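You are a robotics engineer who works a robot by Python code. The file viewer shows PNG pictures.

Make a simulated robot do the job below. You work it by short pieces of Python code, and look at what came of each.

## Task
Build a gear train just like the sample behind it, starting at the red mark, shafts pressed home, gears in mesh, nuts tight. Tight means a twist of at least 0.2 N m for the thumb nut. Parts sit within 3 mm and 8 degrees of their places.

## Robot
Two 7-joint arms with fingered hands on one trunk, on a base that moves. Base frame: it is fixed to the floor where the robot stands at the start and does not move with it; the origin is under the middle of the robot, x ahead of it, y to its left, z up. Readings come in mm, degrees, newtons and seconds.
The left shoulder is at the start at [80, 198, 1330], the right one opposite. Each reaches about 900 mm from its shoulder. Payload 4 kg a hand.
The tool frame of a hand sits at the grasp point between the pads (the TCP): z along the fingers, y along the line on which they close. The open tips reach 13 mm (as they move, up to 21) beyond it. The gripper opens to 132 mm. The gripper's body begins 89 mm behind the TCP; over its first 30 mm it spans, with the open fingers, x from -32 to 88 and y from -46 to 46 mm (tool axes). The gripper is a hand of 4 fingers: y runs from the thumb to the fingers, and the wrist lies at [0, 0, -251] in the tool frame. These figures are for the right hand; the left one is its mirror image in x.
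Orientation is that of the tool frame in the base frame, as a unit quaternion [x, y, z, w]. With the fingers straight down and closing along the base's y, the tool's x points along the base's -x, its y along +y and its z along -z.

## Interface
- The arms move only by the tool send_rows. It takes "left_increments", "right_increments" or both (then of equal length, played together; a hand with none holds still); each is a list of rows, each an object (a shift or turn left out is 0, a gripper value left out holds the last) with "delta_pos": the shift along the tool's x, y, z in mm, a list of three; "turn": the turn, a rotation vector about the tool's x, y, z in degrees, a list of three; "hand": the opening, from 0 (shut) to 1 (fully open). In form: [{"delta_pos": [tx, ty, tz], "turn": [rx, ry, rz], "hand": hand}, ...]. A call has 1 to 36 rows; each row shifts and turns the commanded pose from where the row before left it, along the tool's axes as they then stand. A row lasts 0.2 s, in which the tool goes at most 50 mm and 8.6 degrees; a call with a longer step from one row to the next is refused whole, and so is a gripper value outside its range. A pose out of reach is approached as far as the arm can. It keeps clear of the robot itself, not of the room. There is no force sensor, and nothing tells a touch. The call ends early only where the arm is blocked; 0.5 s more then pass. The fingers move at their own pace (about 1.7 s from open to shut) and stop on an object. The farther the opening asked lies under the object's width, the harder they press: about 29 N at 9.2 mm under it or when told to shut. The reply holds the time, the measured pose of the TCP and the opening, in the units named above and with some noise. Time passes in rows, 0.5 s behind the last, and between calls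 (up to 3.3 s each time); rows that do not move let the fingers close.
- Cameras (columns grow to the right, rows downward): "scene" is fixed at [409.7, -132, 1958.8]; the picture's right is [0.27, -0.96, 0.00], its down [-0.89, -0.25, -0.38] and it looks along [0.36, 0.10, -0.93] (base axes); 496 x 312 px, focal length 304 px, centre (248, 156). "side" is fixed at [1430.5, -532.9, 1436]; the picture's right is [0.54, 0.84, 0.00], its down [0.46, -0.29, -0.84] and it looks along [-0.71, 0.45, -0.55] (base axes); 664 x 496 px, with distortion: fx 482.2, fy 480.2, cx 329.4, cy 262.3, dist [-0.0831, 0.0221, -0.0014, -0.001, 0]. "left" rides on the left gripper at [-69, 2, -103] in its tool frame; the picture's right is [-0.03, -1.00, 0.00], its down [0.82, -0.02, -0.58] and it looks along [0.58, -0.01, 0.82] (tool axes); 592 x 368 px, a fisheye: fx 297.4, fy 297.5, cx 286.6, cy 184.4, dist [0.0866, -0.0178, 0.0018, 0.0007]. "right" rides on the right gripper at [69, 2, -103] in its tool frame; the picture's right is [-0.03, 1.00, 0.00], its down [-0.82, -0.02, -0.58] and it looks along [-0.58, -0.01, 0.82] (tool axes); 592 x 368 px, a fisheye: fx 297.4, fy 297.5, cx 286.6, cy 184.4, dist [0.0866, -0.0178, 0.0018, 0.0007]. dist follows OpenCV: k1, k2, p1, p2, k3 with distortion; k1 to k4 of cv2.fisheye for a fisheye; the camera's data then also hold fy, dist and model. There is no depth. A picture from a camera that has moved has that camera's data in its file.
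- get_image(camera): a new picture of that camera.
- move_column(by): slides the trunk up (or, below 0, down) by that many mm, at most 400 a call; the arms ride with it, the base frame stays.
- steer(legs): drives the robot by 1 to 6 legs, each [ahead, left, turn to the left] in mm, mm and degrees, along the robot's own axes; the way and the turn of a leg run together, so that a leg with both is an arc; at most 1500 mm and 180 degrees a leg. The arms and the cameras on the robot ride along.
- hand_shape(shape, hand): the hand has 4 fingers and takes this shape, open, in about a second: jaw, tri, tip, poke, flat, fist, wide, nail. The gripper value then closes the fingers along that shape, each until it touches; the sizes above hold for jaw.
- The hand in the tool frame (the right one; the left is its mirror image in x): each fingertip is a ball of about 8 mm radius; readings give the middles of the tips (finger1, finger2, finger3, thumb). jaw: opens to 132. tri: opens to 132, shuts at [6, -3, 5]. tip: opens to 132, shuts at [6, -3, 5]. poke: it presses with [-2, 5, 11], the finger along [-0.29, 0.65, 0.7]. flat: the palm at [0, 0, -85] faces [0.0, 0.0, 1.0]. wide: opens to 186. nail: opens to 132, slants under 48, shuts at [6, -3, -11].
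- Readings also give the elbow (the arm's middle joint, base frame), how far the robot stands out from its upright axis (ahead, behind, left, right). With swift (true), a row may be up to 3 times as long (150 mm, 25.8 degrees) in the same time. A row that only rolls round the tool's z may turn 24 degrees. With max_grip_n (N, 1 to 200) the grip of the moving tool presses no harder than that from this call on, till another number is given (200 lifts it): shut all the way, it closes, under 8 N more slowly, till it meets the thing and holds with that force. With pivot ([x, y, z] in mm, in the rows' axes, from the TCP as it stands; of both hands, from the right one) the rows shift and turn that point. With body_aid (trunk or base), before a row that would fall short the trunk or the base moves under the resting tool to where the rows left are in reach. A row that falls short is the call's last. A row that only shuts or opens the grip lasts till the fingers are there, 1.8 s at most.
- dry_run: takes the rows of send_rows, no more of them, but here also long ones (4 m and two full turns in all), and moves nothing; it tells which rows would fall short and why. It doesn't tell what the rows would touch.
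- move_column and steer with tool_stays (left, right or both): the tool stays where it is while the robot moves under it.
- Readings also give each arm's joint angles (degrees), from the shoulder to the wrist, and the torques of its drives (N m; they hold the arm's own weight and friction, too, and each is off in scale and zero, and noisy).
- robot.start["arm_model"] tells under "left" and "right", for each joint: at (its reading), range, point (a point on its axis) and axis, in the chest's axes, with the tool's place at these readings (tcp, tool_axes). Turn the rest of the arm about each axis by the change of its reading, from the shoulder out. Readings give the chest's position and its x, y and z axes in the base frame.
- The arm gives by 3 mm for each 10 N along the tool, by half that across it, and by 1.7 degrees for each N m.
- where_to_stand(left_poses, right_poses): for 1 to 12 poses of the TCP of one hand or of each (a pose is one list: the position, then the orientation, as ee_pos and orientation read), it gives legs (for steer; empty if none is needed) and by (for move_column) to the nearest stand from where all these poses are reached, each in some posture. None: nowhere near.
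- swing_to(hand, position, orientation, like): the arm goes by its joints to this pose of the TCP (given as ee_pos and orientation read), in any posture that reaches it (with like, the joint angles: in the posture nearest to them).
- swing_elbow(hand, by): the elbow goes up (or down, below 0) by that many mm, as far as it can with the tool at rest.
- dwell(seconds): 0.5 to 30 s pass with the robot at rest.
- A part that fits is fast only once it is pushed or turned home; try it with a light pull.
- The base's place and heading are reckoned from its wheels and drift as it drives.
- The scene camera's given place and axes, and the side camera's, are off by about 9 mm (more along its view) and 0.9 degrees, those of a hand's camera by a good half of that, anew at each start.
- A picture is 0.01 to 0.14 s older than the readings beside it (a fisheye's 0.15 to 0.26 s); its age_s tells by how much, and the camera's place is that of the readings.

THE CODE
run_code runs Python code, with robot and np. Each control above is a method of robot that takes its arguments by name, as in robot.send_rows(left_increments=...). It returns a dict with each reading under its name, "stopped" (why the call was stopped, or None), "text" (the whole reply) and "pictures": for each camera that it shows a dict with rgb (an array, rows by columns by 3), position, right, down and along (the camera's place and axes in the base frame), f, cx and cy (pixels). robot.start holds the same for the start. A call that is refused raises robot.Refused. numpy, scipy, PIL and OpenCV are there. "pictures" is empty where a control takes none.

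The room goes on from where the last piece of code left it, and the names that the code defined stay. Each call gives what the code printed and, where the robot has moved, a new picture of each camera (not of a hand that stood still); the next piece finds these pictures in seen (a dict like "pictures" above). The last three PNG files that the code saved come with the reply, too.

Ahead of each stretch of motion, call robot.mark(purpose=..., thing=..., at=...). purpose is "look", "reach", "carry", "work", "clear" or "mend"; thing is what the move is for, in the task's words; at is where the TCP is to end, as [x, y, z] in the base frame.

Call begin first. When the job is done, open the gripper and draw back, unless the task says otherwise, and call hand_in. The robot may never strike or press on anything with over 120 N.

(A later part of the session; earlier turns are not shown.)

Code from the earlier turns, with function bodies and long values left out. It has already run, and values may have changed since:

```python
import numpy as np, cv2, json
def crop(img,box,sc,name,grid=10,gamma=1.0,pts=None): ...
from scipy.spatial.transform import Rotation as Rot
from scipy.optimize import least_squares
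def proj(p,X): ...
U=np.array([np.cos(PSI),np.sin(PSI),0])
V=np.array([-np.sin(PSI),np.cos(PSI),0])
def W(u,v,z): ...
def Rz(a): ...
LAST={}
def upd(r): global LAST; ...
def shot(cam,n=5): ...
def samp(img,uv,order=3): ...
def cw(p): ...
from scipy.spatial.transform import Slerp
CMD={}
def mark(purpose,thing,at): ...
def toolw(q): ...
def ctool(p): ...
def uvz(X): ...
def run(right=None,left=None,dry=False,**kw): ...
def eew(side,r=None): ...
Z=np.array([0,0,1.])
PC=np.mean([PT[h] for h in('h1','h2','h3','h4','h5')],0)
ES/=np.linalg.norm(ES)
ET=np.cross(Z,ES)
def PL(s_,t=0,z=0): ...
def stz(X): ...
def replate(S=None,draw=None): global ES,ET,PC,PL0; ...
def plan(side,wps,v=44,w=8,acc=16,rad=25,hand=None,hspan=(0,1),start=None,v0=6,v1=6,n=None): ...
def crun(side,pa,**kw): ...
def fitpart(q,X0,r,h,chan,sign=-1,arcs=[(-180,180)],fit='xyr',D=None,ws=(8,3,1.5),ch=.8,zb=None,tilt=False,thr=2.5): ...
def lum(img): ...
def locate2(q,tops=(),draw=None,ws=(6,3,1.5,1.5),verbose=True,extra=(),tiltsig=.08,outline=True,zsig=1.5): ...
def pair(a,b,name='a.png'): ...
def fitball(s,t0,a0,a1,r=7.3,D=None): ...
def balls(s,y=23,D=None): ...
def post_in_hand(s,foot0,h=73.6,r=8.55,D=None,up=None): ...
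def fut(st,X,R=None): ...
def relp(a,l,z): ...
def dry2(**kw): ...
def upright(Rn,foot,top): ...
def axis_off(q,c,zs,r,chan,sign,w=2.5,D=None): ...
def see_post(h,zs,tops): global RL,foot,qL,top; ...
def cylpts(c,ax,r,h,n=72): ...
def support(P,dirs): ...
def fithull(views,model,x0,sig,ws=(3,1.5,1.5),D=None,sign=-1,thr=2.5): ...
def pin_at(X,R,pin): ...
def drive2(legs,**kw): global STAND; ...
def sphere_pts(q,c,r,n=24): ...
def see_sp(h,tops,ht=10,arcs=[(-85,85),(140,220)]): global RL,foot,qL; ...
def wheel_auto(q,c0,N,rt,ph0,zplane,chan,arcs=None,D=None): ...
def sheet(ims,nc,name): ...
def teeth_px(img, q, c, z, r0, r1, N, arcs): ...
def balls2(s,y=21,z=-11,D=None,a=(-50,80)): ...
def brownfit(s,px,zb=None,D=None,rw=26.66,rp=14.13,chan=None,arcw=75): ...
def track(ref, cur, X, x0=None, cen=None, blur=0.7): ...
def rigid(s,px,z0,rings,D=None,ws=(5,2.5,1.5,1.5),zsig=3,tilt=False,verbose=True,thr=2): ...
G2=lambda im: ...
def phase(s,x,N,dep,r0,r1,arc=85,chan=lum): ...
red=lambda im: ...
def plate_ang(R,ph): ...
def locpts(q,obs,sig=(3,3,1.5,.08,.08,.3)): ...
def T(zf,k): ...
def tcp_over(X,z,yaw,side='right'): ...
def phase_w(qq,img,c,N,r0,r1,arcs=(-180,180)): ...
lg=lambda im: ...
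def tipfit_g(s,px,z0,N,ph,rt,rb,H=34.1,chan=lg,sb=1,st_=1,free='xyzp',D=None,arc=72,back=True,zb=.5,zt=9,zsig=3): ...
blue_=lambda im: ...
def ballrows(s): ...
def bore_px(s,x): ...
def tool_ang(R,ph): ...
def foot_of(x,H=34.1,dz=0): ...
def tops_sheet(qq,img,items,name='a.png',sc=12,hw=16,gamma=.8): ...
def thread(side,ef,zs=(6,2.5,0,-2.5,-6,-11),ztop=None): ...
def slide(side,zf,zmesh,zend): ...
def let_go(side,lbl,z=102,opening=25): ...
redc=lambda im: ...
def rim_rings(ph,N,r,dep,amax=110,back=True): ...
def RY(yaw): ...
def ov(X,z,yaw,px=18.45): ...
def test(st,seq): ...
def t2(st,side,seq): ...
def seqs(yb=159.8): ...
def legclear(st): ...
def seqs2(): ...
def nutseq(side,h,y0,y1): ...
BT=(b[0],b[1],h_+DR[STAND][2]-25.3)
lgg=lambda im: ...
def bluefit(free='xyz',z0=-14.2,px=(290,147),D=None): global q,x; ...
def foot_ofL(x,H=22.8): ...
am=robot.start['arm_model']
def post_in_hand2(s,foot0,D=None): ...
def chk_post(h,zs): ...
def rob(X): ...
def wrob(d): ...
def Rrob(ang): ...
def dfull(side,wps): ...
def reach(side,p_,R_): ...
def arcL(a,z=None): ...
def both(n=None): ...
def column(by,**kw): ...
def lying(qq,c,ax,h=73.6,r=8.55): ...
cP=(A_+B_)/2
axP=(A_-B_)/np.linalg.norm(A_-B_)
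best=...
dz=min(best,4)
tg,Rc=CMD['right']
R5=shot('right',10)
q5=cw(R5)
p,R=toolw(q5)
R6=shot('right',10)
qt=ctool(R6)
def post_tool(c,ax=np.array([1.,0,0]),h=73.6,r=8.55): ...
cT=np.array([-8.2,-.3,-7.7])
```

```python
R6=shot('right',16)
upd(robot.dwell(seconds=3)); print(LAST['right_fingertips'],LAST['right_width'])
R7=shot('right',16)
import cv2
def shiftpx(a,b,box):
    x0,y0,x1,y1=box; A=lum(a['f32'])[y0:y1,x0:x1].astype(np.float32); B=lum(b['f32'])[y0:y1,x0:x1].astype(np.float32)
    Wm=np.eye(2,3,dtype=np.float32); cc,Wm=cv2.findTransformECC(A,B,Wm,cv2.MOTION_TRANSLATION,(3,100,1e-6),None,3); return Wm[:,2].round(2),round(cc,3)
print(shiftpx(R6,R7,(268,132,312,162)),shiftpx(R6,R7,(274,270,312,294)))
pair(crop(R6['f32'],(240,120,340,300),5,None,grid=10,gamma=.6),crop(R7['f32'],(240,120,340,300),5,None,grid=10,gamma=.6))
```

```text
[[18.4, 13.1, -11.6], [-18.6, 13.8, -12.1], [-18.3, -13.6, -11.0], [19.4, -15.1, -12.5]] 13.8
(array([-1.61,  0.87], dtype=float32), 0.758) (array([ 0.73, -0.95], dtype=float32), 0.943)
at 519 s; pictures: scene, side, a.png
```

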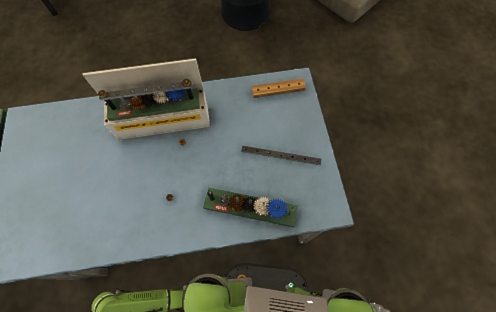

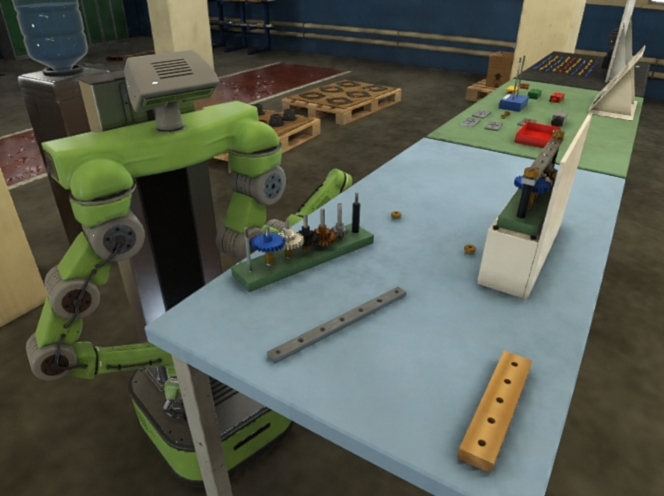

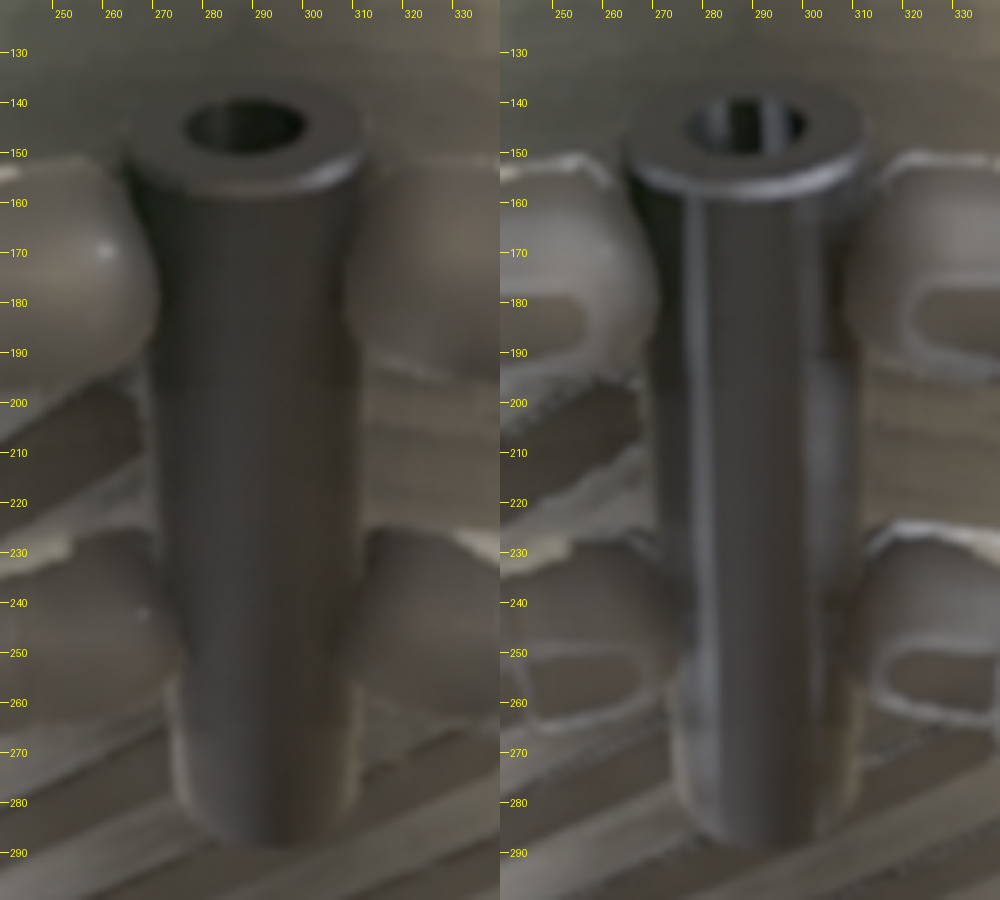

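```python
mark('mend','dropped post, to the right stud',PL(140,0,90))
r=column(400)
if not r['stopped']: r=column(1392-LAST['chest position'][2])
print(LAST['right_fingertips'],LAST['right_joint angles'])
R8=shot('right',10)
crop(R8['f32'],(240,120,340,300),5,'a.png',grid=10,gamma=.6,pts=proj(qt,post_tool(cT)))
```

```text
t 524.9 dz 399.0 stop None {'left': (array([  6.2, 563.2, 936.2]), array([ 2.7,  3.2, -0.7])), 'right': (array([  87.9, -133.5,  663.5]), array([2.7, 2.1, 2.1]))}
t 526.4 dz 72.6 stop None {'left': (array([   6.2,  563.2, 1008.8]), array([ 1.6,  3.4, -0.1])), 'right': (array([  87.9, -133.5,  736.1]), array([1.3, 2.6, 2.7]))}
[[18.4, 13.1, -11.6], [-18.5, 13.4, -10.4], [-18.0, -13.5, -11.2], [19.4, -15.1, -12.5]] [-82.0, -45.5, 2.9, 112.9, 156.0, 83.4, 4.5]
at 526 s; pictures: scene, right, left, side, a.png
```

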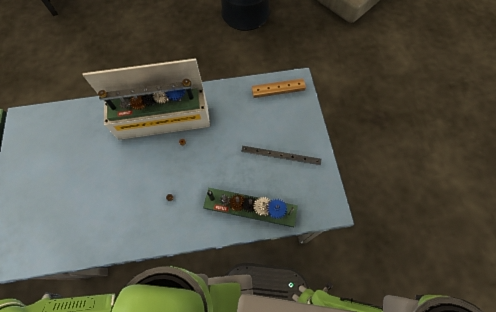

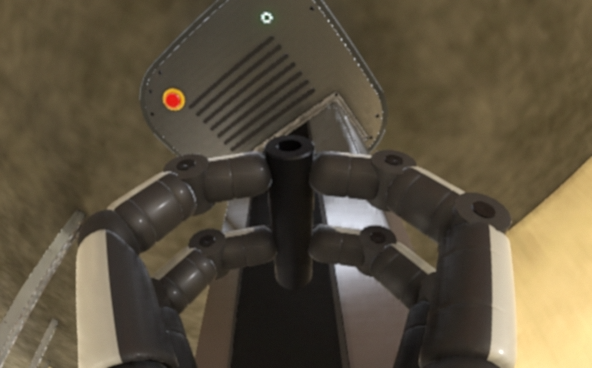

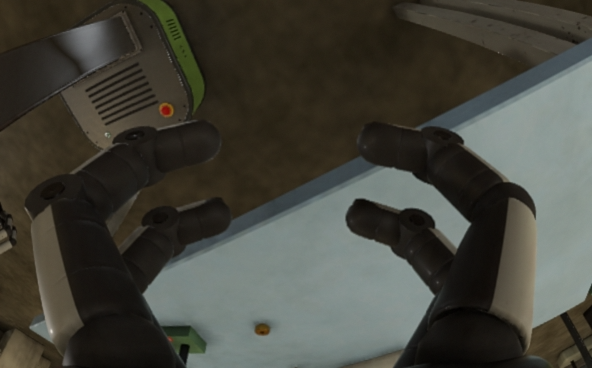

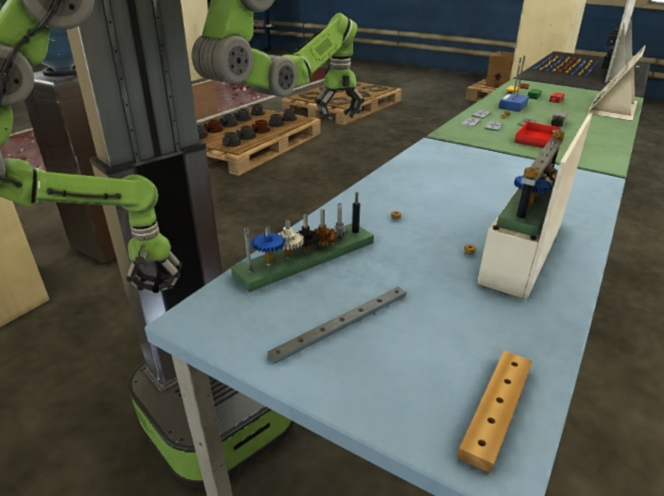

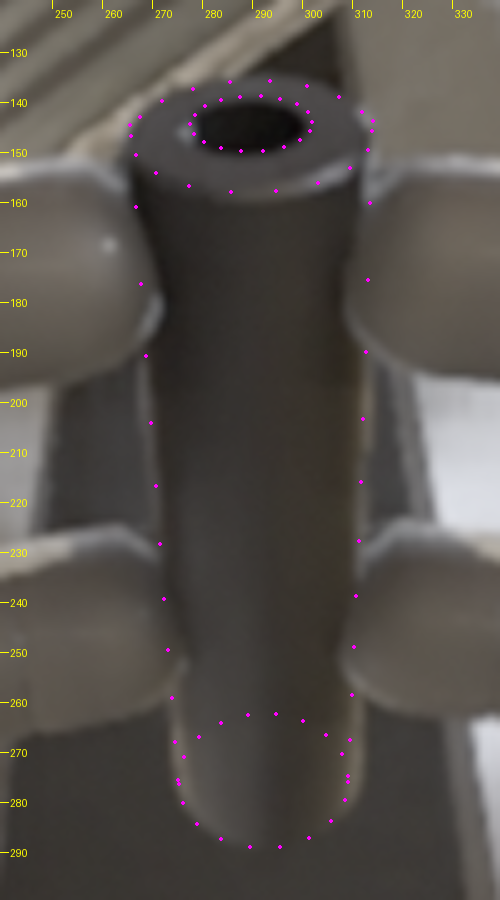

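```python
def fk(side,qd):
    m=am[side]; P=[np.array(a,float) for a in m['point']]; A=[np.array(a,float) for a in m['axis']]; tcp=np.array(m['tcp'],float); T=np.array(m['tool_axes'],float).T
    for i in range(7):
        Q=Rot.from_rotvec(A[i]/np.linalg.norm(A[i])*np.radians(qd[i]-m['at'][i])).as_matrix()
        for j in range(i+1,7): P[j]=P[i]+Q@(P[j]-P[i]); A[j]=Q@A[j]
        tcp=P[i]+Q@(tcp-P[i]); T=Q@T
    return tcp,T,np.array(P)
CH=lambda:np.array([0,0,LAST['chest position'][2]])
Rw=Rz(BT[2]+25.3)
tc,T,P=fk('right',LAST['right_joint angles']); print(tc+CH(),rob(CMD['right'][0]),np.degrees(Rot.from_matrix(T.T@Rw.T@CMD['right'][1]).as_rotvec()).round(1))
def ik(side,pw,Rw_,q0,wpost=.003):
    pr_=rob(pw)-CH(); Rr_=Rw.T@Rw_; rg=np.array(am[side]['range']); q0=np.array(q0,float)
    def f(qd):
        tc,T,P=fk(side,qd); return np.r_[tc-pr_,200*Rot.from_matrix(T.T@Rr_).as_rotvec(),wpost*(qd-q0)]
    lo=rg[:,0].copy(); hi=rg[:,1].copy(); lo[[4,6]]=-400; hi[[4,6]]=400
    r=least_squares(f,np.clip(q0,lo+.01,hi-.01),bounds=(lo,hi)); return r.x,np.abs(r.fun[:6]).max()
def Rlev(h,pitch=90,up=1):
    a=np.radians(h); d=np.cos(a)*U+np.sin(a)*V; b=np.radians(pitch); zz=np.sin(b)*d-np.cos(b)*Z; xx=up*(np.cos(b)*d+np.sin(b)*Z); return np.c_[xx,np.cross(zz,xx),zz]
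footT=np.array([-45.,-.3,-7.7])
def track(side,wps,q0,n=8,show=True):
    p0,R0=CMD[side]; qd=np.array(q0,float); out=[]
    for p1,R1 in wps:
        sl=Slerp([0,1],Rot.from_matrix([R0,R1]))
        for t in np.linspace(0,1,n+1)[1:]:
            qd,e=ik(side,p0+(p1-p0)*t,sl(t).as_matrix(),qd); out.append((qd,e))
        if show: print('  ',qd.round(0),round(e,1),'max',np.abs([o[0] for o in out[-n:]]).max(0).round(0)[4:])
        p0,R0=p1,R1
    return qd
for up in(1,-1):
  for h in(20,45,70):
    print('up',up,'h',h); ft=footT if up==1 else np.array([28.6,-.3,-7.7])
    R1=Rlev(h,90,up); hov=PL(140,0,108)-R1@ft; wr=hov-251*R1[:,2]
    R0_=Rlev(h,0,up) ; mid=Rlev(h,45,up)
    w0=W(290,-560,1080)
    track('right',[(w0-251*Z,Slerp([0,1],Rot.from_matrix([CMD['right'][1],R0_]))(.6).as_matrix()),((w0+wr)/2+20*Z+251*mid[:,2],mid),(hov,R1),(hov-70*Z,R1)],LAST['right_joint angles'])
```

```text
[  88.82549579 -130.08508438  738.4425004 ] [  87.86507118 -133.46193873  736.1       ] [ 0.  -0.  -0.5]
up 1 h 20
   [ -13.  -51.   17.  122.  146.  107. -118.] 0.0 max [156. 107. 118.]
   [ -12.  -48.    9.  126.  187.   55. -137.] 0.0 max [187. 100. 137.]
   [ -12.  -40.   -5.  126.  283.   29. -210.] 0.0 max [283.  49. 210.]
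   [ -12.  -33.  -10.  113.  300.   35. -232.] 0.0 max [300.  35. 232.]
up 1 h 45
   [ -13.  -51.   18.  121.  146.  107. -133.] 0.0 max [156. 107. 133.]
   [   5.  -43.   14.  121.  196.   88. -187.] 0.0 max [196. 101. 187.]
   [  17.  -34.   10.  111.  243.   92. -210.] 0.0 max [243.  95. 210.]
   [  17.  -28.    5.   98.  246.   92. -222.] 0.0 max [246.  92. 222.]
up 1 h 70
   [ -13.  -52.   19.  121.  146.  107. -148.] 0.0 max [156. 107. 148.]
   [   9.  -38.   21.  111.  185.  119. -220.] 0.0 max [185. 119. 220.]
   [  17.  -20.   20.   91.  225.  128. -225.] 0.0 max [225. 131. 228.]
   [  17.  -14.   13.   80.  222.  127. -237.] 0.0 max [224. 128. 237.]
up -1 h 20
   [-13. -48.  13. 124. 146. 108. -11.] 0.0 max [156. 108.  13.]
   [-13. -45.   5. 127. 188.  54.  43.] 0.0 max [188. 104.  43.]
   [-13. -38.  -7. 124. 289.  29. -36.] 0.0 max [289.  48.  39.]
   [-13. -31. -12. 110. 303.  37. -57.] 0.0 max [303.  37.  57.]
up -1 h 45
   [-13. -49.  13. 124. 146. 108. -26.] 0.0 max [156. 108.  26.]
   [  5. -41.  10. 122. 197.  87.  -8.] 0.0 max [197. 107.  27.]
   [ 16. -31.   6. 110. 244.  92. -32.] 0.0 max [244.  95.  32.]
   [ 16. -24.   0.  97. 246.  93. -45.] 0.0 max [246.  93.  45.]
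up -1 h 70
   [-13. -49.  14. 124. 146. 108. -41.] 0.0 max [156. 108.  41.]
   [  9. -34.  15. 113. 185. 118. -40.] 0.0 max [185. 121.  50.]
   [ 17. -16.  13.  92. 224. 128. -47.] 0.0 max [224. 131.  49.]
   [ 17. -10.   6.  80. 222. 127. -60.] 0.0 max [224. 128.  60.]
at 526 s; pictures: none, as the robot has not moved
```

```python
for h in(-25,-15,-5,5):
    print('h',h); ft=footT
    R1=Rlev(h,90); hov=PL(140,0,108)-R1@ft; wr=hov-251*R1[:,2]; print(rob(wr).round(0))
    mid=Rlev((h-51)/2,45); w0=CMD['right'][0]+251*Z
    wps=[((w0+wr)/2+90*Z+251*mid[:,2],mid),(wr+20*Z+251*Rlev(h,85)[:,2],Rlev(h,85)),(hov,R1),(hov-70*Z,R1)]
    track('right',wps,LAST['right_joint angles'])
    print(uvz(wps[0][0]),dry2(right=wps)[:200])
```

```text
h -25
[ 129.    4. 1035.]
   [-78. -51.  25. 119.  92. 124. -38.] 0.0 max [148. 124.  38.]
   [-76. -36.  24. 103.  63. 104. -34.] 0.0 max [ 86. 125.  41.]
   [-76. -34.  22. 100.  57. 104. -30.] 0.0 max [ 62. 104.  34.]
   [-76. -28.  16.  88.  57. 104. -19.] 0.0 max [ 57. 104.  29.]
[ 382.9 -543.5  923.5] every row is in reach
h -15
[ 126.  -38. 1035.]
   [-76. -53.  21. 123.  97. 115. -37.] 0.0 max [148. 117.  37.]
   [-74. -40.  18. 111.  70.  87. -26.] 0.0 max [ 92. 116.  37.]
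   [-74. -39.  17. 108.  63.  87. -21.] 0.0 max [69. 87. 25.]
   [-74. -32.  11.  96.  60.  88. -10.] 0.0 max [63. 88. 20.]
[ 384.6 -550.8  923.5] every row is in reach
h -5
[ 130.  -80. 1035.]
   [-72. -55.  17. 127. 103. 104. -36.] 0.0 max [148. 109.  36.]
   [-67. -44.  13. 118.  76.  66. -17.] 0.0 max [ 98. 104.  35.]
   [-67. -42.  11. 115.  67.  66. -10.] 0.0 max [75. 66. 16.]
   [-67. -36.   5. 103.  60.  68.   2.] 0.0 max [66. 68.  8.]
[ 388.8 -558.4  923.5] every row is in reach
h 5
[ 141. -121. 1035.]
   [-63. -56.  14. 129. 110.  89. -38.] 0.0 max [148. 102.  38.]
   [-51. -46.   7. 123.  80.  35.  -5.] 0.0 max [106.  88.  35.]
   [-51. -43.   3. 121.  65.  37.   8.] 0.0 max [78. 37.  8.]
   [-51. -36.  -3. 109.  49.  42.  25.] 0.0 max [63. 42. 25.]
[ 395.5 -565.6  923.5] every row is in reach
at 526 s; pictures: scene, side
```

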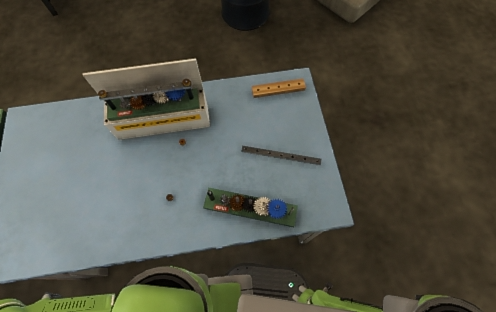

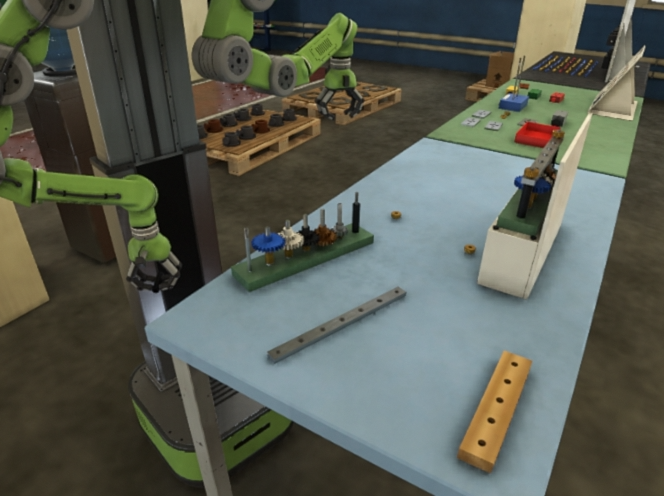

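```python
h=-5; R1=Rlev(h,90); hov=PL(140,0,111)-R1@footT
print(rob(CMD['right'][0]),rob(eew('right')[0]))
hov=hov-(eew('right')[0]-CMD['right'][0])*[1,1,0]*.6
pl2,Rl2=CMD['left']
def both(n=None):
    paR=plan('right',[(W(270,-515,880),Rlev(-42,18)),(W(385,-535,985),Rlev(-25,52)),(W(480,-492,1046),Rlev(-9,84)),(hov,R1,14)],v=34,acc=9,w=7.5,rad=50,v1=4,n=n)
    paL=plan('left',[arcL(a) for a in(56,44,32,20,10,0)],v=42,acc=12,rad=60,n=n)
    return paR,paL
paR,paL=both(); paR,paL=both(max(len(paR),len(paL)))
print(len(paR)); print([uvz(p_+R_@footT).round(0).tolist() for p_,R_,_ in paR])
t=run(right=paR,left=paL,dry=True); print(t); assert t.startswith('every')
mark('mend','dropped post, onto the right stud',hov-70*Z)
run(right=paR,left=paL); print(LAST['right_fingertips'],LAST['right_joint angles'])
RL=shot('right',10); D=[]; qL=locate2(cw(RL),tops=('h5','h4','h3'),draw=D); p,R=toolw(qL)
print(stz(p+R@footT)-[140,0,0],R.T@Z)
D+=list(proj(qt,post_tool(cT)))+list(proj(qL,np.array([PL(140,0,z) for z in range(0,101,10)])))
S=shot('side',12); c=proj(cw(S),PL(140,0,100))[0]
pair(crop(RL['f32'],(150,120,380,368),4,None,grid=10,gamma=.8,pts=D),crop(S['f32'],(c[0]-20,c[1]-30,c[0]+20,c[1]+20),16,None,grid=5,gamma=.8))
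```

```text
[  87.86507118 -133.46193873  736.1       ] [  89.58276772 -131.10757695  738.8       ]
20
[[180.0, -461.0, 752.0], [187.0, -464.0, 767.0], [198.0, -468.0, 790.0], [210.0, -473.0, 817.0], [223.0, -478.0, 844.0], [239.0, -484.0, 869.0], [258.0, -490.0, 887.0], [279.0, -497.0, 903.0], [302.0, -504.0, 919.0], [326.0, -511.0, 934.0], [350.0, -514.0, 949.0], [373.0, -513.0, 961.0], [396.0, -509.0, 971.0], [419.0, -503.0, 980.0], [440.0, -498.0, 989.0], [455.0, -494.0, 993.0], [465.0, -491.0, 996.0], [479.0, -486.0, 998.0], [492.0, -480.0, 995.0], [501.0, -477.0, 993.0]]
every row is in reach
right t 531.6 cmd [ 508.2 -477.9 1037.9] ee-cmd [2.7 1.  1.7] yaw 176.77 tilt [57.09 -4.85] w 13.3 chest 1390.7 stop None tq [0.34, -1.44, 5.78, 7.37]
left t 531.6 cmd [ 639.5  -60.  1005. ] ee-cmd [ 2.7 -0.1 -1.9] yaw 103.92 tilt [0.1  0.05] w 49.3 chest 1390.7 stop None tq [1.64, 7.99, 12.28, 6.83]
[[18.4, 13.1, -11.6], [-19.2, 13.9, -11.8], [-18.0, -13.5, -11.2], [19.4, -15.1, -12.5]] [-67.4, -46.7, 18.0, 112.0, 67.4, 67.0, -10.5]
locate n [37, 31, 28, 28, 11] med [0.06, 0.08, 0.42, 0.13, 0.6] shift [-0.06 -1.64 -0.28] [0.03 0.14 0.07] bias [ 0.3   0.31 -0.16 -0.02 -0.16] sig [0.22 0.21 0.23]
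[  0.34  -1.67 112.61] [ 9.99996597e-01 -6.53005272e-04 -2.52591485e-03]
at 532 s; pictures: scene, right, left, side, a.png
```

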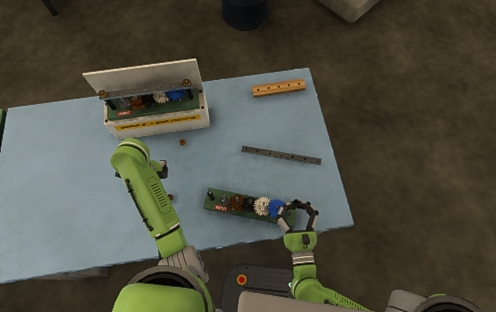

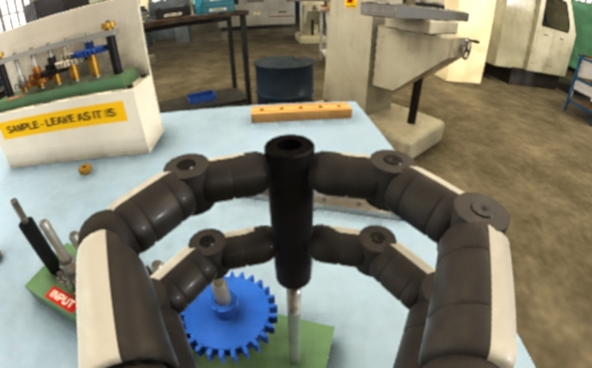

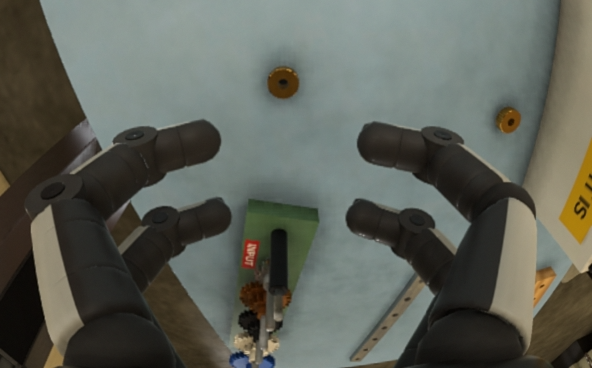

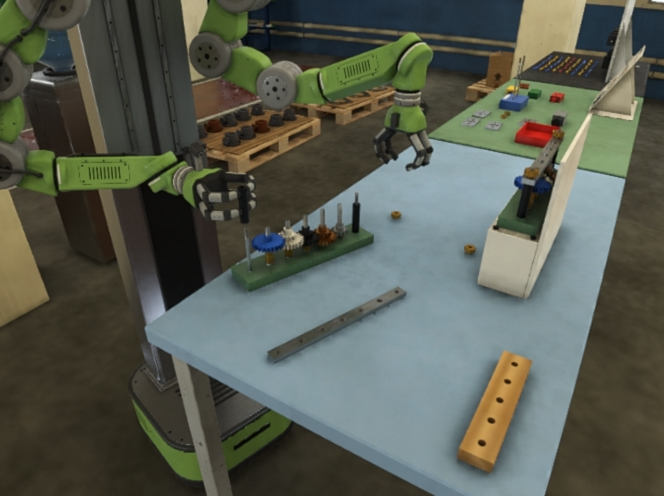

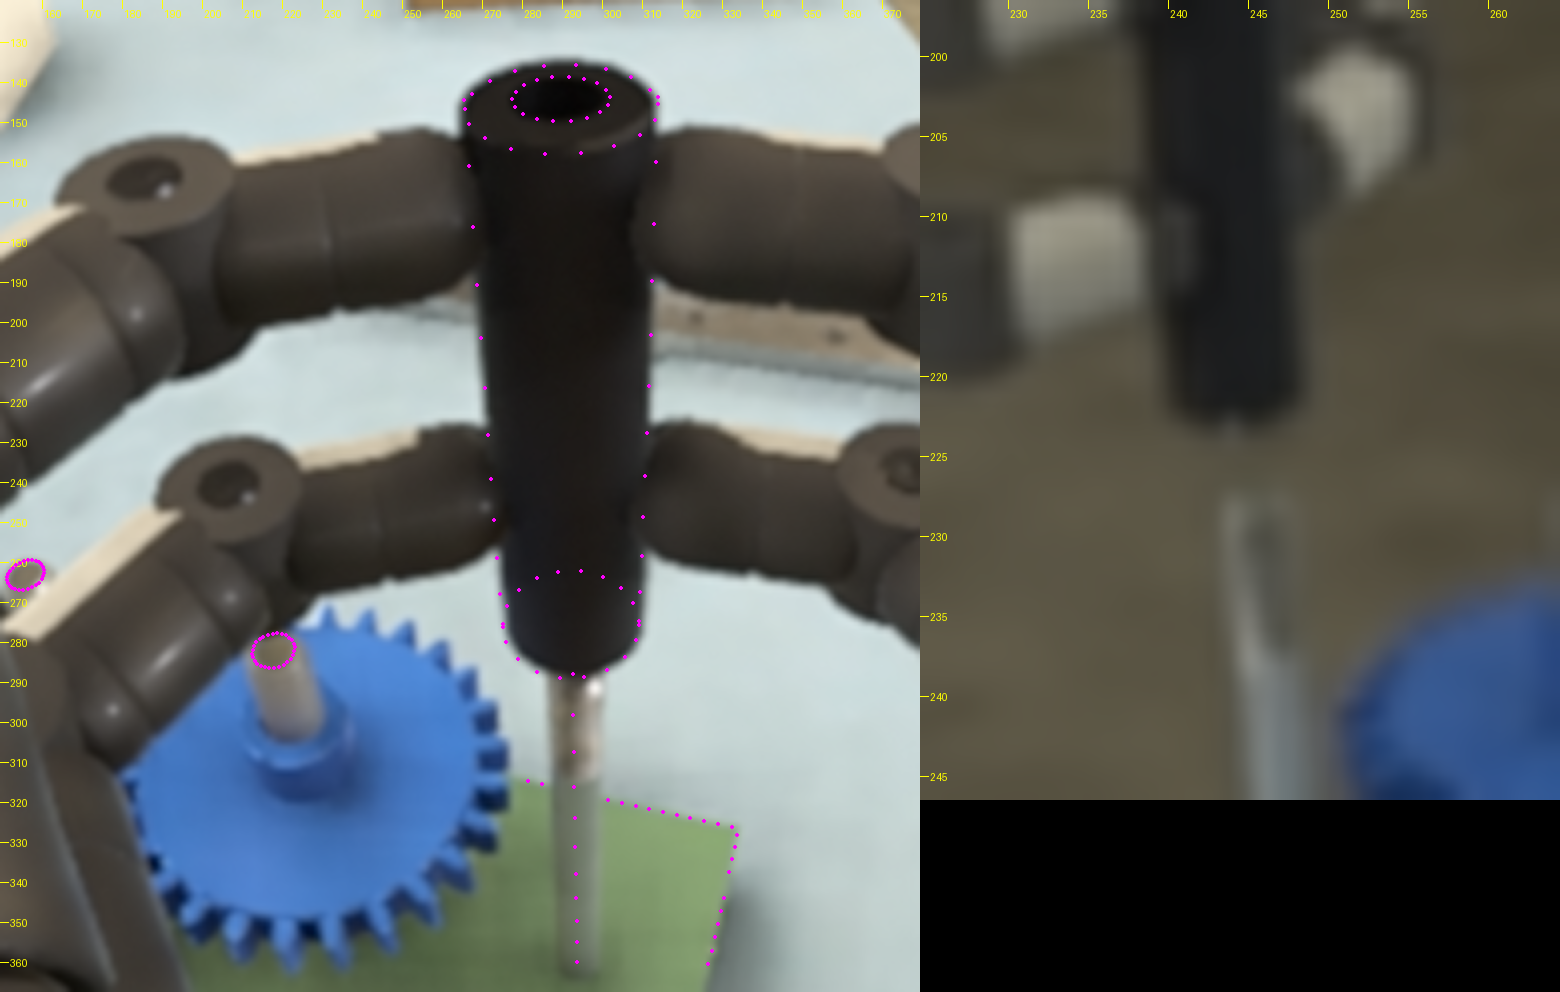

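```python
def meas_post(show=True):
    global RL,qL,footT,topT,p,R
    RL=shot('right',10); D=[]; qL=locate2(cw(RL),tops=('h5','h4'),draw=D,verbose=show); p,R=toolw(qL)
    for fit,r_ in(('xyzab',8.75),('xyzabr',8.75),('xyabr',8.75)):
        x_,qu=fitpart(qL,p+R@np.array([-45.,-.3,-7.7]),r_,73.6,lum(RL['f32']),fit=fit,ws=(3,1.5,1.5),sign=1,D=D if fit=='xyabr' else None,thr=8); ax=Z+np.r_[x_[5:7],0]; ax/=np.linalg.norm(ax)
        if show: print(fit,'foot in tool',(R.T@(x_[:3]-p)).round(2),'r',x_[3].round(2),'plate',(stz(x_[:3])-[140,0,0]).round(2),'lean s,t',np.degrees([ax@ES,ax@ET]).round(2),qu)
    footT=R.T@(x_[:3]-p); topT=R.T@(x_[:3]+73.6*ax-p); ef=stz(x_[:3])-[140,0,0]
    a3,w,e3=axis_off(qL,PL(140),PC[2]+np.array([20,35,50,65,72,78,84]),3.8,RL['f32'],0,D=D); print('stud in hand picture',a3.round(2),w.round(2),e3.round(2))
    S=shot('side',24); Sw=cw(S); D2=[]
    a,w,e=axis_off(Sw,PL(140),PC[2]+ef[2]+np.array([5,7,9,11,13]),8.3,lum(S['f32']),1,D=D2); print('post in side',a.round(2),w.round(2),e.round(2),'predicted',round(ef[:2]@e,2))
    return ef,S,Sw,D,D2
ef,S,Sw,D,D2=meas_post()
zs=np.arange(44,100,4.); e=np.array([-0.899,0.438]); ew=e[0]*ES+e[1]*ET; os_=np.arange(-12,12.1,1)
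for z in zs: print(int(z),np.round(samp(lum(S['f32']),proj(Sw,PL(140,0,z)+os_[:,None]*ew),1)).astype(int).tolist())
```

```text
locate n [38, 32, 28, 28] med [0.08, 0.07, 0.41, 0.12] shift [-0.22 -1.45 -0.48] [0.01 0.2  0.04] bias [ 0.19  0.25 -0.18 -0.04] sig [0.22 0.2  0.22]
xyzab foot in tool [-45.55   0.2   -6.6 ] r 8.75 plate [  0.35  -0.32 111.86] lean s,t [-0.66  0.06] (103, 0.12)
xyzabr foot in tool [-44.3    0.19  -7.59] r 8.57 plate [  0.63  -1.27 113.12] lean s,t [-0.25 -1.28] (103, 0.11)
xyabr foot in tool [-45.     0.2   -7.05] r 8.66 plate [  0.48  -0.75 112.42] lean s,t [-0.48 -0.52] (103, 0.1)
stud in hand picture [-0.72 -0.47 -0.31 -0.47  0.22 -0.52 -0.5 ] [3.24 3.2  3.42 3.27 3.8  3.2  3.17] [0.96 0.28]
post in side [-0.4  -0.32 -0.34 -0.37 -0.42] [8.28 8.23 8.19 8.14 8.16] [-0.9   0.44] predicted -0.76
44 [61, 61, 60, 60, 59, 58, 60, 62, 73, 84, 92, 99, 94, 88, 83, 77, 66, 56, 53, 51, 56, 61, 69, 76, 85]
48 [61, 61, 60, 60, 60, 59, 61, 64, 73, 85, 92, 97, 94, 88, 82, 76, 68, 60, 56, 53, 53, 53, 53, 54, 55]
52 [60, 60, 60, 60, 60, 59, 60, 65, 73, 86, 95, 97, 96, 91, 84, 77, 70, 63, 59, 57, 56, 56, 55, 51, 47]
56 [62, 62, 62, 62, 62, 62, 61, 67, 73, 86, 100, 100, 99, 93, 88, 81, 74, 69, 63, 61, 59, 56, 53, 48, 43]
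60 [64, 64, 64, 63, 63, 62, 62, 67, 75, 86, 99, 102, 99, 95, 91, 85, 78, 72, 67, 63, 60, 56, 52, 52, 54]
64 [63, 63, 63, 62, 62, 61, 62, 65, 75, 86, 97, 104, 100, 96, 92, 87, 80, 74, 70, 66, 61, 58, 55, 54, 55]
68 [64, 63, 63, 62, 61, 61, 62, 63, 73, 84, 94, 103, 100, 96, 92, 87, 80, 73, 70, 66, 60, 55, 53, 52, 54]
72 [62, 62, 62, 61, 61, 61, 61, 64, 71, 84, 93, 99, 99, 96, 91, 86, 79, 72, 68, 66, 66, 66, 64, 61, 59]
76 [60, 61, 61, 61, 61, 60, 60, 65, 73, 91, 106, 105, 103, 95, 87, 82, 77, 72, 68, 66, 65, 66, 66, 67, 66]
80 [60, 60, 60, 60, 60, 60, 59, 66, 74, 90, 106, 98, 86, 75, 65, 65, 65, 65, 65, 64, 64, 64, 64, 64, 64]
84 [60, 60, 60, 60, 59, 60, 61, 65, 75, 84, 91, 88, 76, 68, 62, 61, 62, 62, 62, 62, 62, 61, 61, 61, 61]
88 [60, 60, 61, 61, 61, 61, 63, 65, 73, 80, 81, 79, 70, 63, 62, 62, 63, 64, 62, 61, 61, 60, 59, 59, 59]
92 [63, 63, 64, 64, 64, 64, 65, 66, 72, 79, 77, 72, 65, 59, 59, 60, 63, 65, 63, 61, 61, 60, 59, 59, 58]
96 [63, 63, 63, 63, 63, 63, 63, 65, 70, 80, 82, 74, 67, 62, 61, 64, 66, 67, 66, 64, 63, 62, 61, 61, 60]
at 532 s; pictures: none, as the robot has not moved
```

```python
e3w=.96*ES+.28*ET; os_=np.arange(-7,7.1,.5)
def prof(qq,img,c,ew,os_): return np.stack([samp(img[:,:,j],proj(qq,c+os_[:,None]*ew),1) for j in range(3)],-1)
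for z in(30,50,72,78,84,90,94):
    pr_=prof(qL,RL['f32'],PL(140,0,z),e3w,os_); d=np.minimum(np.linalg.norm(pr_-pr_[:2].mean(0),axis=1),np.linalg.norm(pr_-pr_[-2:].mean(0),axis=1)); print(z,d.round(0).astype(int).tolist())
pts=[PL(140,0,z)+sg*4*e3w for z in range(0,101,5) for sg in(-1,1)]
crop(RL['f32'],(268,262,318,368),11,'a.png',grid=10,gamma=1,pts=proj(qL,np.array(pts)))
```

```text
30 [1, 1, 2, 3, 3, 3, 7, 16, 22, 23, 21, 19, 16, 15, 14, 14, 16, 20, 23, 20, 20, 19, 16, 9, 5, 2, 1, 0, 0]
50 [0, 0, 0, 1, 2, 5, 10, 18, 24, 25, 24, 22, 19, 17, 15, 15, 16, 19, 26, 27, 22, 19, 15, 10, 5, 2, 1, 0, 0]
72 [4, 4, 14, 26, 22, 25, 11, 37, 73, 90, 92, 93, 90, 81, 67, 52, 41, 31, 21, 15, 13, 15, 27, 15, 6, 1, 0, 0, 0]
78 [1, 1, 4, 7, 9, 3, 24, 65, 115, 150, 169, 182, 185, 179, 164, 145, 125, 106, 80, 52, 31, 22, 14, 9, 9, 4, 2, 1, 1]
84 [1, 1, 4, 7, 7, 5, 34, 79, 124, 152, 169, 180, 182, 175, 159, 140, 118, 95, 70, 48, 34, 27, 19, 8, 6, 2, 1, 0, 0]
90 [1, 1, 3, 4, 5, 5, 44, 97, 140, 164, 179, 194, 205, 207, 196, 180, 160, 136, 112, 93, 81, 67, 39, 10, 5, 1, 0, 0, 0]
94 [2, 2, 4, 4, 3, 2, 38, 92, 140, 172, 193, 213, 229, 236, 228, 208, 180, 142, 101, 72, 61, 60, 51, 27, 2, 2, 1, 0, 0]
at 532 s; pictures: a.png
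```

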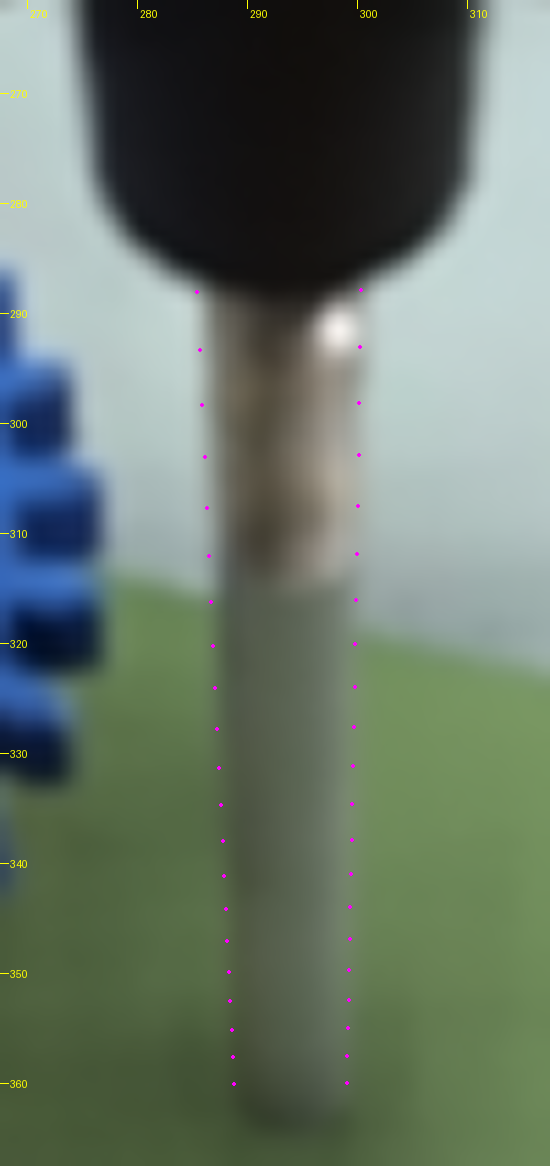

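```python
pc,Rc=CMD['right']; d=.9*ET-.1*ES
run(right=[(pc+d*f-dz*Z,Rc,None) for f,dz in((.7,3),(1,6.5),(1,9))])
ef,S,Sw,D,D2=meas_post()
def stud_lat(zs=(50,72,84,90)):
    for z in zs:
        pr_=prof(qL,RL['f32'],PL(140,0,z),e3w,os_); d=np.minimum(np.linalg.norm(pr_-pr_[:2].mean(0),axis=1),np.linalg.norm(pr_-pr_[-2:].mean(0),axis=1)); print(z,d.round(0).astype(int).tolist())
stud_lat((30,50,78,84))
c=proj(Sw,PL(140,0,100))[0]
pair(crop(RL['f32'],(258,245,328,368),8,None,grid=10,gamma=1,pts=proj(qL,np.array(pts))),crop(S['f32'],(c[0]-15,c[1]-20,c[0]+15,c[1]+20),22,None,grid=5,gamma=.8))
```

```text
right t 532.6 cmd [ 509.1 -478.2 1028.9] ee-cmd [3.1 1.  2.9] yaw 176.77 tilt [57.09 -4.85] w 13.3 chest 1390.7 stop None tq [0.72, -1.62, 5.33, 7.16]
locate n [28, 33, 17, 28] med [0.05, 0.09, 0.66, 0.23] shift [ 1.2  -3.37  0.79] [-0.15  0.07  0.01] bias [0.16 0.2  0.07 0.23] sig [0.39 0.35 0.56]
xyzab foot in tool [-45.46   0.21  -6.63] r 8.75 plate [  1.56  -0.44 106.18] lean s,t [-0.73 -0.23] (102, 0.12)
xyzabr foot in tool [-44.37   0.19  -7.49] r 8.59 plate [  1.79  -1.27 107.27] lean s,t [-0.37 -1.39] (101, 0.12)
xyabr foot in tool [-45.     0.2   -7.01] r 8.67 plate [  1.66  -0.81 106.64] lean s,t [-0.58 -0.7 ] (102, 0.11)
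stud in hand picture [0.05 0.72 0.58 0.64 0.66 0.09 0.14] [3.18 3.7  3.66 3.8  3.67 3.21 3.27] [0.96 0.29]
post in side [-0.08 -0.05 -0.01  0.   -0.18] [8.16 8.11 8.06 8.17 8.44] [-0.9   0.44] predicted -1.85
30 [1, 1, 2, 1, 0, 1, 2, 4, 8, 13, 14, 13, 12, 12, 21, 22, 22, 24, 25, 23, 20, 18, 15, 11, 7, 4, 2, 0, 0]
50 [1, 1, 3, 5, 7, 8, 8, 5, 11, 24, 31, 30, 24, 22, 19, 23, 26, 27, 26, 26, 28, 25, 23, 16, 14, 10, 4, 1, 1]
78 [1, 1, 1, 1, 2, 4, 4, 8, 38, 78, 113, 139, 158, 172, 179, 174, 160, 139, 113, 87, 65, 49, 41, 36, 20, 8, 3, 1, 1]
84 [1, 1, 3, 5, 5, 4, 6, 27, 72, 129, 174, 196, 209, 222, 230, 228, 219, 204, 187, 166, 141, 113, 88, 67, 39, 13, 3, 1, 1]
at 533 s; pictures: scene, right, side, a.png
```

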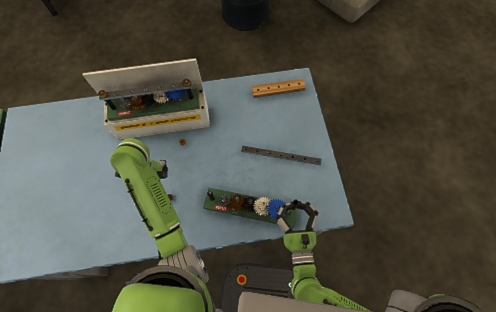

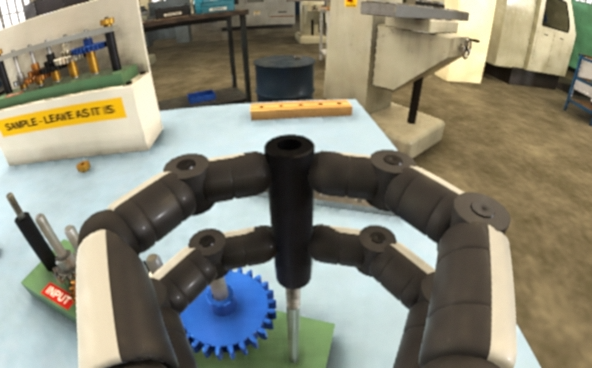

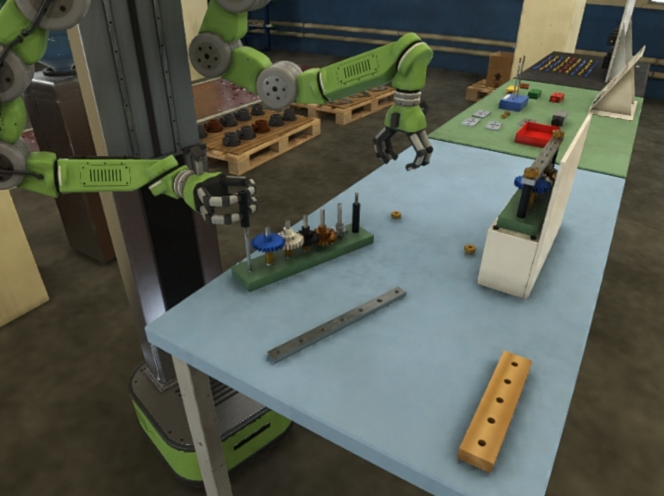

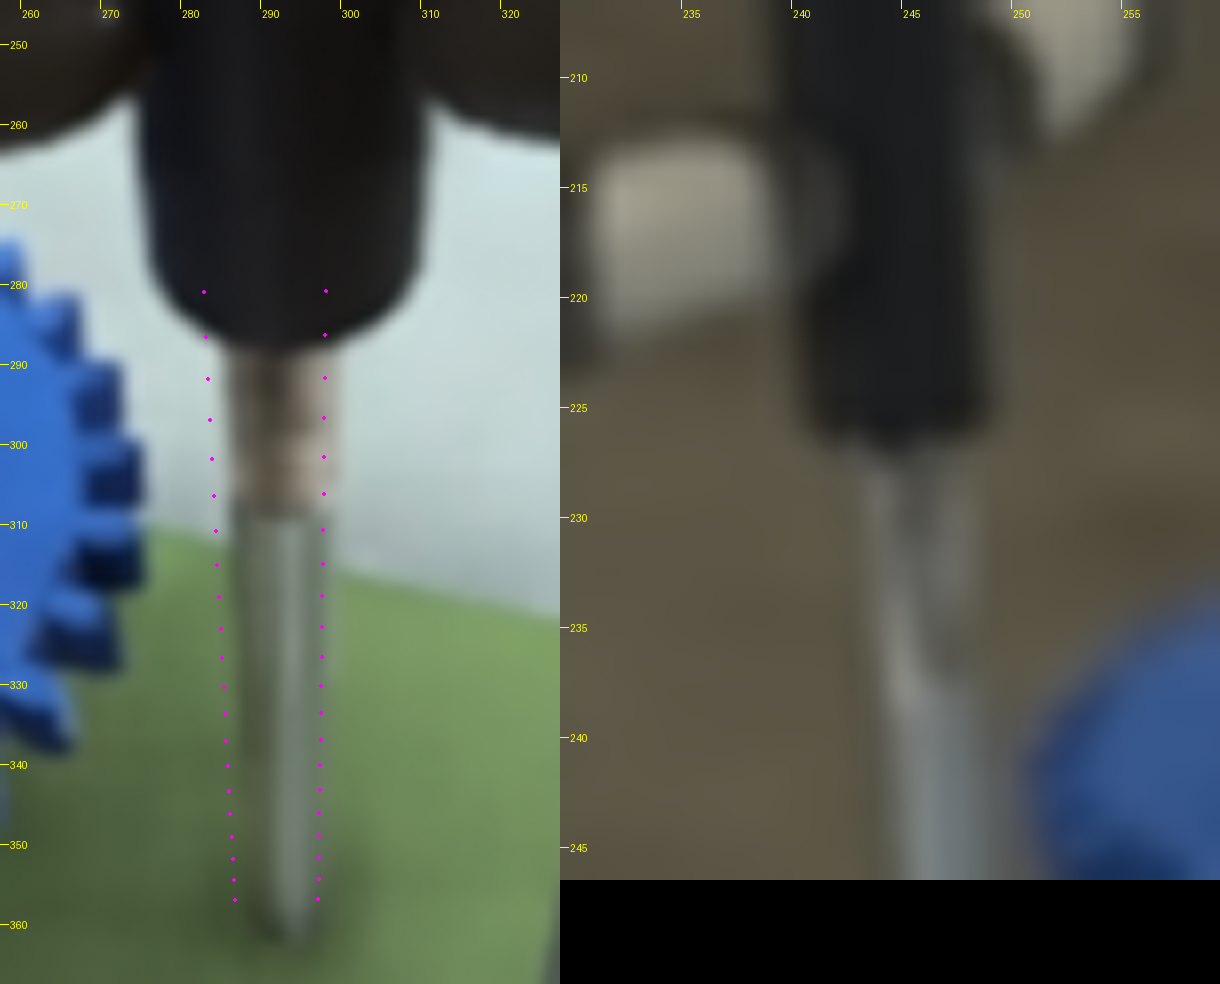

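```python
pc,Rc=CMD['right']; d=-.25*ES
Rprev=RL
run(right=[(pc+d-dz*Z,Rc,None) for dz in(1.5,3,4.5,6,8,10)]); print(LAST['right_fingertips'],LAST['right_joint torques'])
RL=shot('right',10); S=shot('side',12)
pair(crop(RL['f32'],(248,125,338,368),4,None,grid=10,gamma=1,pts=proj(qt,post_tool(cT))),crop(S['f32'],(c[0]-15,c[1]-20,c[0]+15,c[1]+20),22,None,grid=5,gamma=.8))
```

```text
right t 534.0 cmd [ 509.2 -477.9 1018.9] ee-cmd [1.4 1.5 2. ] yaw 143.56 tilt [57.08 -4.95] w 13.3 chest 1390.7 stop None tq [0.29, -1.26, 5.49, 7.08]
[[18.4, 13.1, -11.6], [-18.2, 14.1, -10.0], [-18.0, -13.5, -11.2], [19.4, -15.1, -12.5]] [0.29, -1.26, 5.49, 7.08, -1.19, -0.03, 0.01]
at 534 s; pictures: scene, right, side, a.png
```

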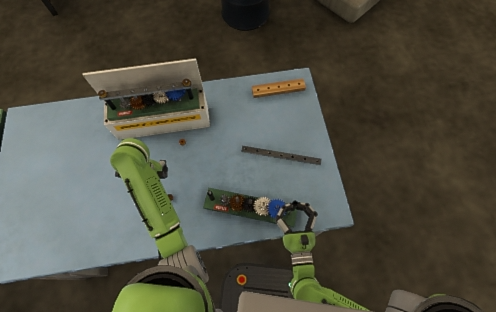

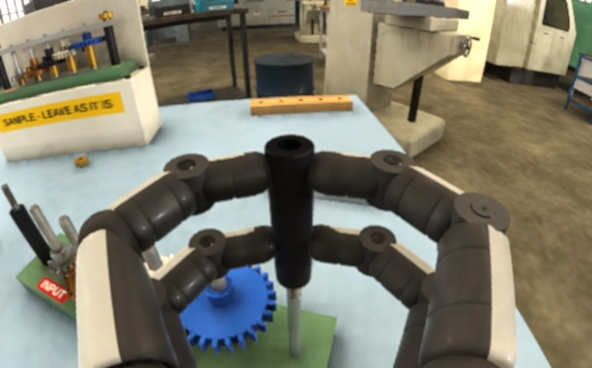

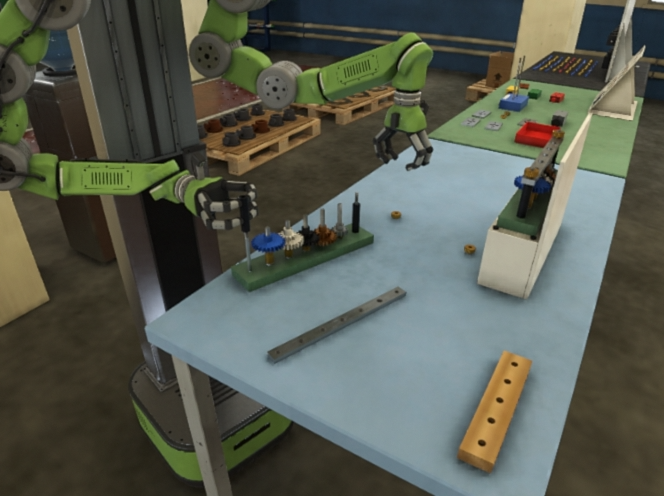

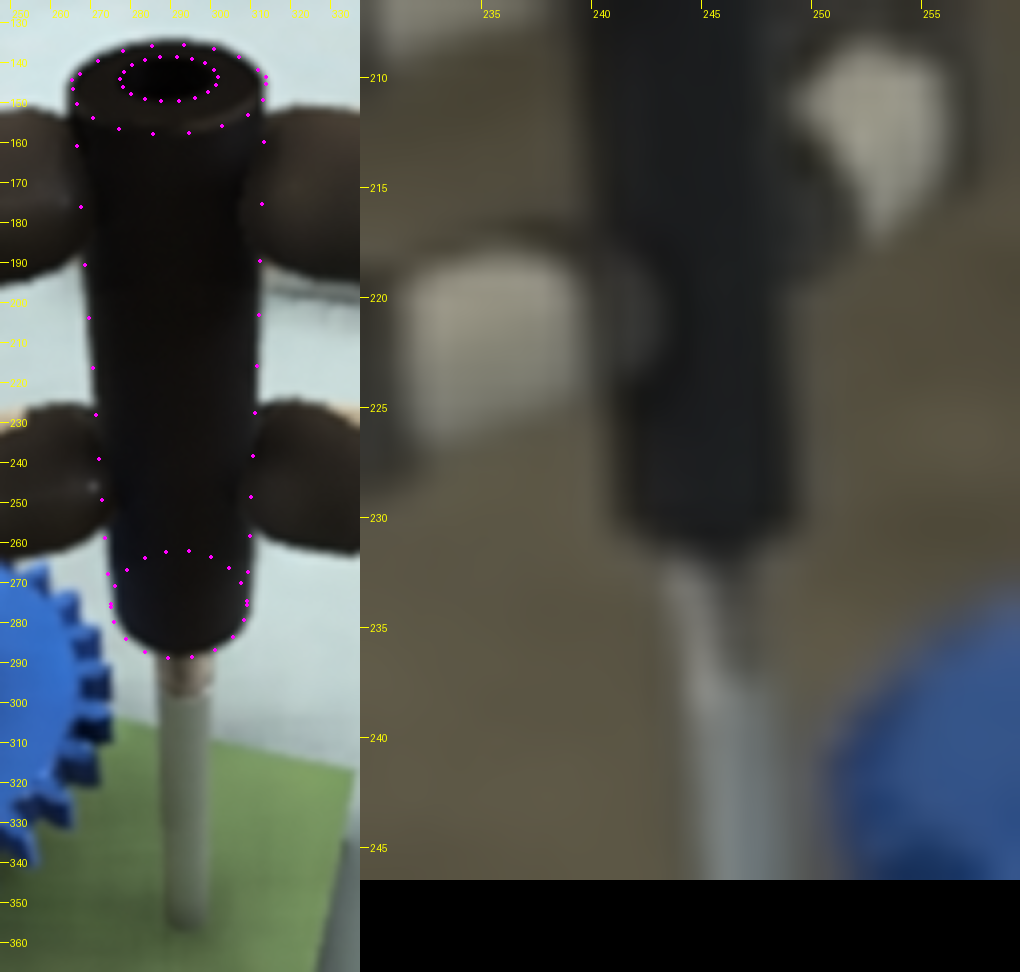

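```python
pc,Rc=CMD['right']; fc=pc+Rc@footT
Rn=Rot.from_rotvec(np.radians(.4)*(-ET+ES)*np.array([1,1,1])).as_matrix()@Rc
a=Rn@(topT-footT); a0=Rc@(topT-footT); print(np.degrees([a0@ES,a0@ET])/73.6,np.degrees([a@ES,a@ET])/73.6)
if np.hypot(a@ES,a@ET)>np.hypot(a0@ES,a0@ET): Rn=Rot.from_rotvec(-np.radians(.4)*(-ET+ES)).as_matrix()@Rc
tg=fc+.7*U-49*Z-Rn@footT
crun('right',plan('right',[(tg,Rn)],v=9,acc=3,v0=3,v1=4)); print(LAST['right_fingertips'],LAST['right_joint torques'])
RL=shot('right',10); S=shot('side',12); replate(cw(S))
pair(crop(RL['f32'],(180,125,340,368),4,None,grid=10,gamma=1,pts=proj(qt,post_tool(cT))),crop(S['f32'],(c[0]-25,c[1]-20,c[0]+35,c[1]+55),13,None,grid=5,gamma=.8))
```

```text
[-0.45786688 -0.77270798] [-0.85778124 -1.17262234]
right t 535.7 cmd [ 510.1 -478.3  969.8] ee-cmd [2.3 0.9 2. ] yaw 143.61 tilt [57.09 -4.85] w 13.6 chest 1390.7 stop None tq [0.6, -0.28, 5.58, 7.0]
[[18.4, 13.1, -11.6], [-18.2, 14.1, -10.0], [-18.4, -13.8, -11.4], [18.2, -14.2, -11.8]] [0.6, -0.28, 5.58, 7.0, -1.11, -0.15, -0.03]
plate moved [-0.17  0.18 -0.03] res 0.14
at 536 s; pictures: scene, right, side, a.png
```

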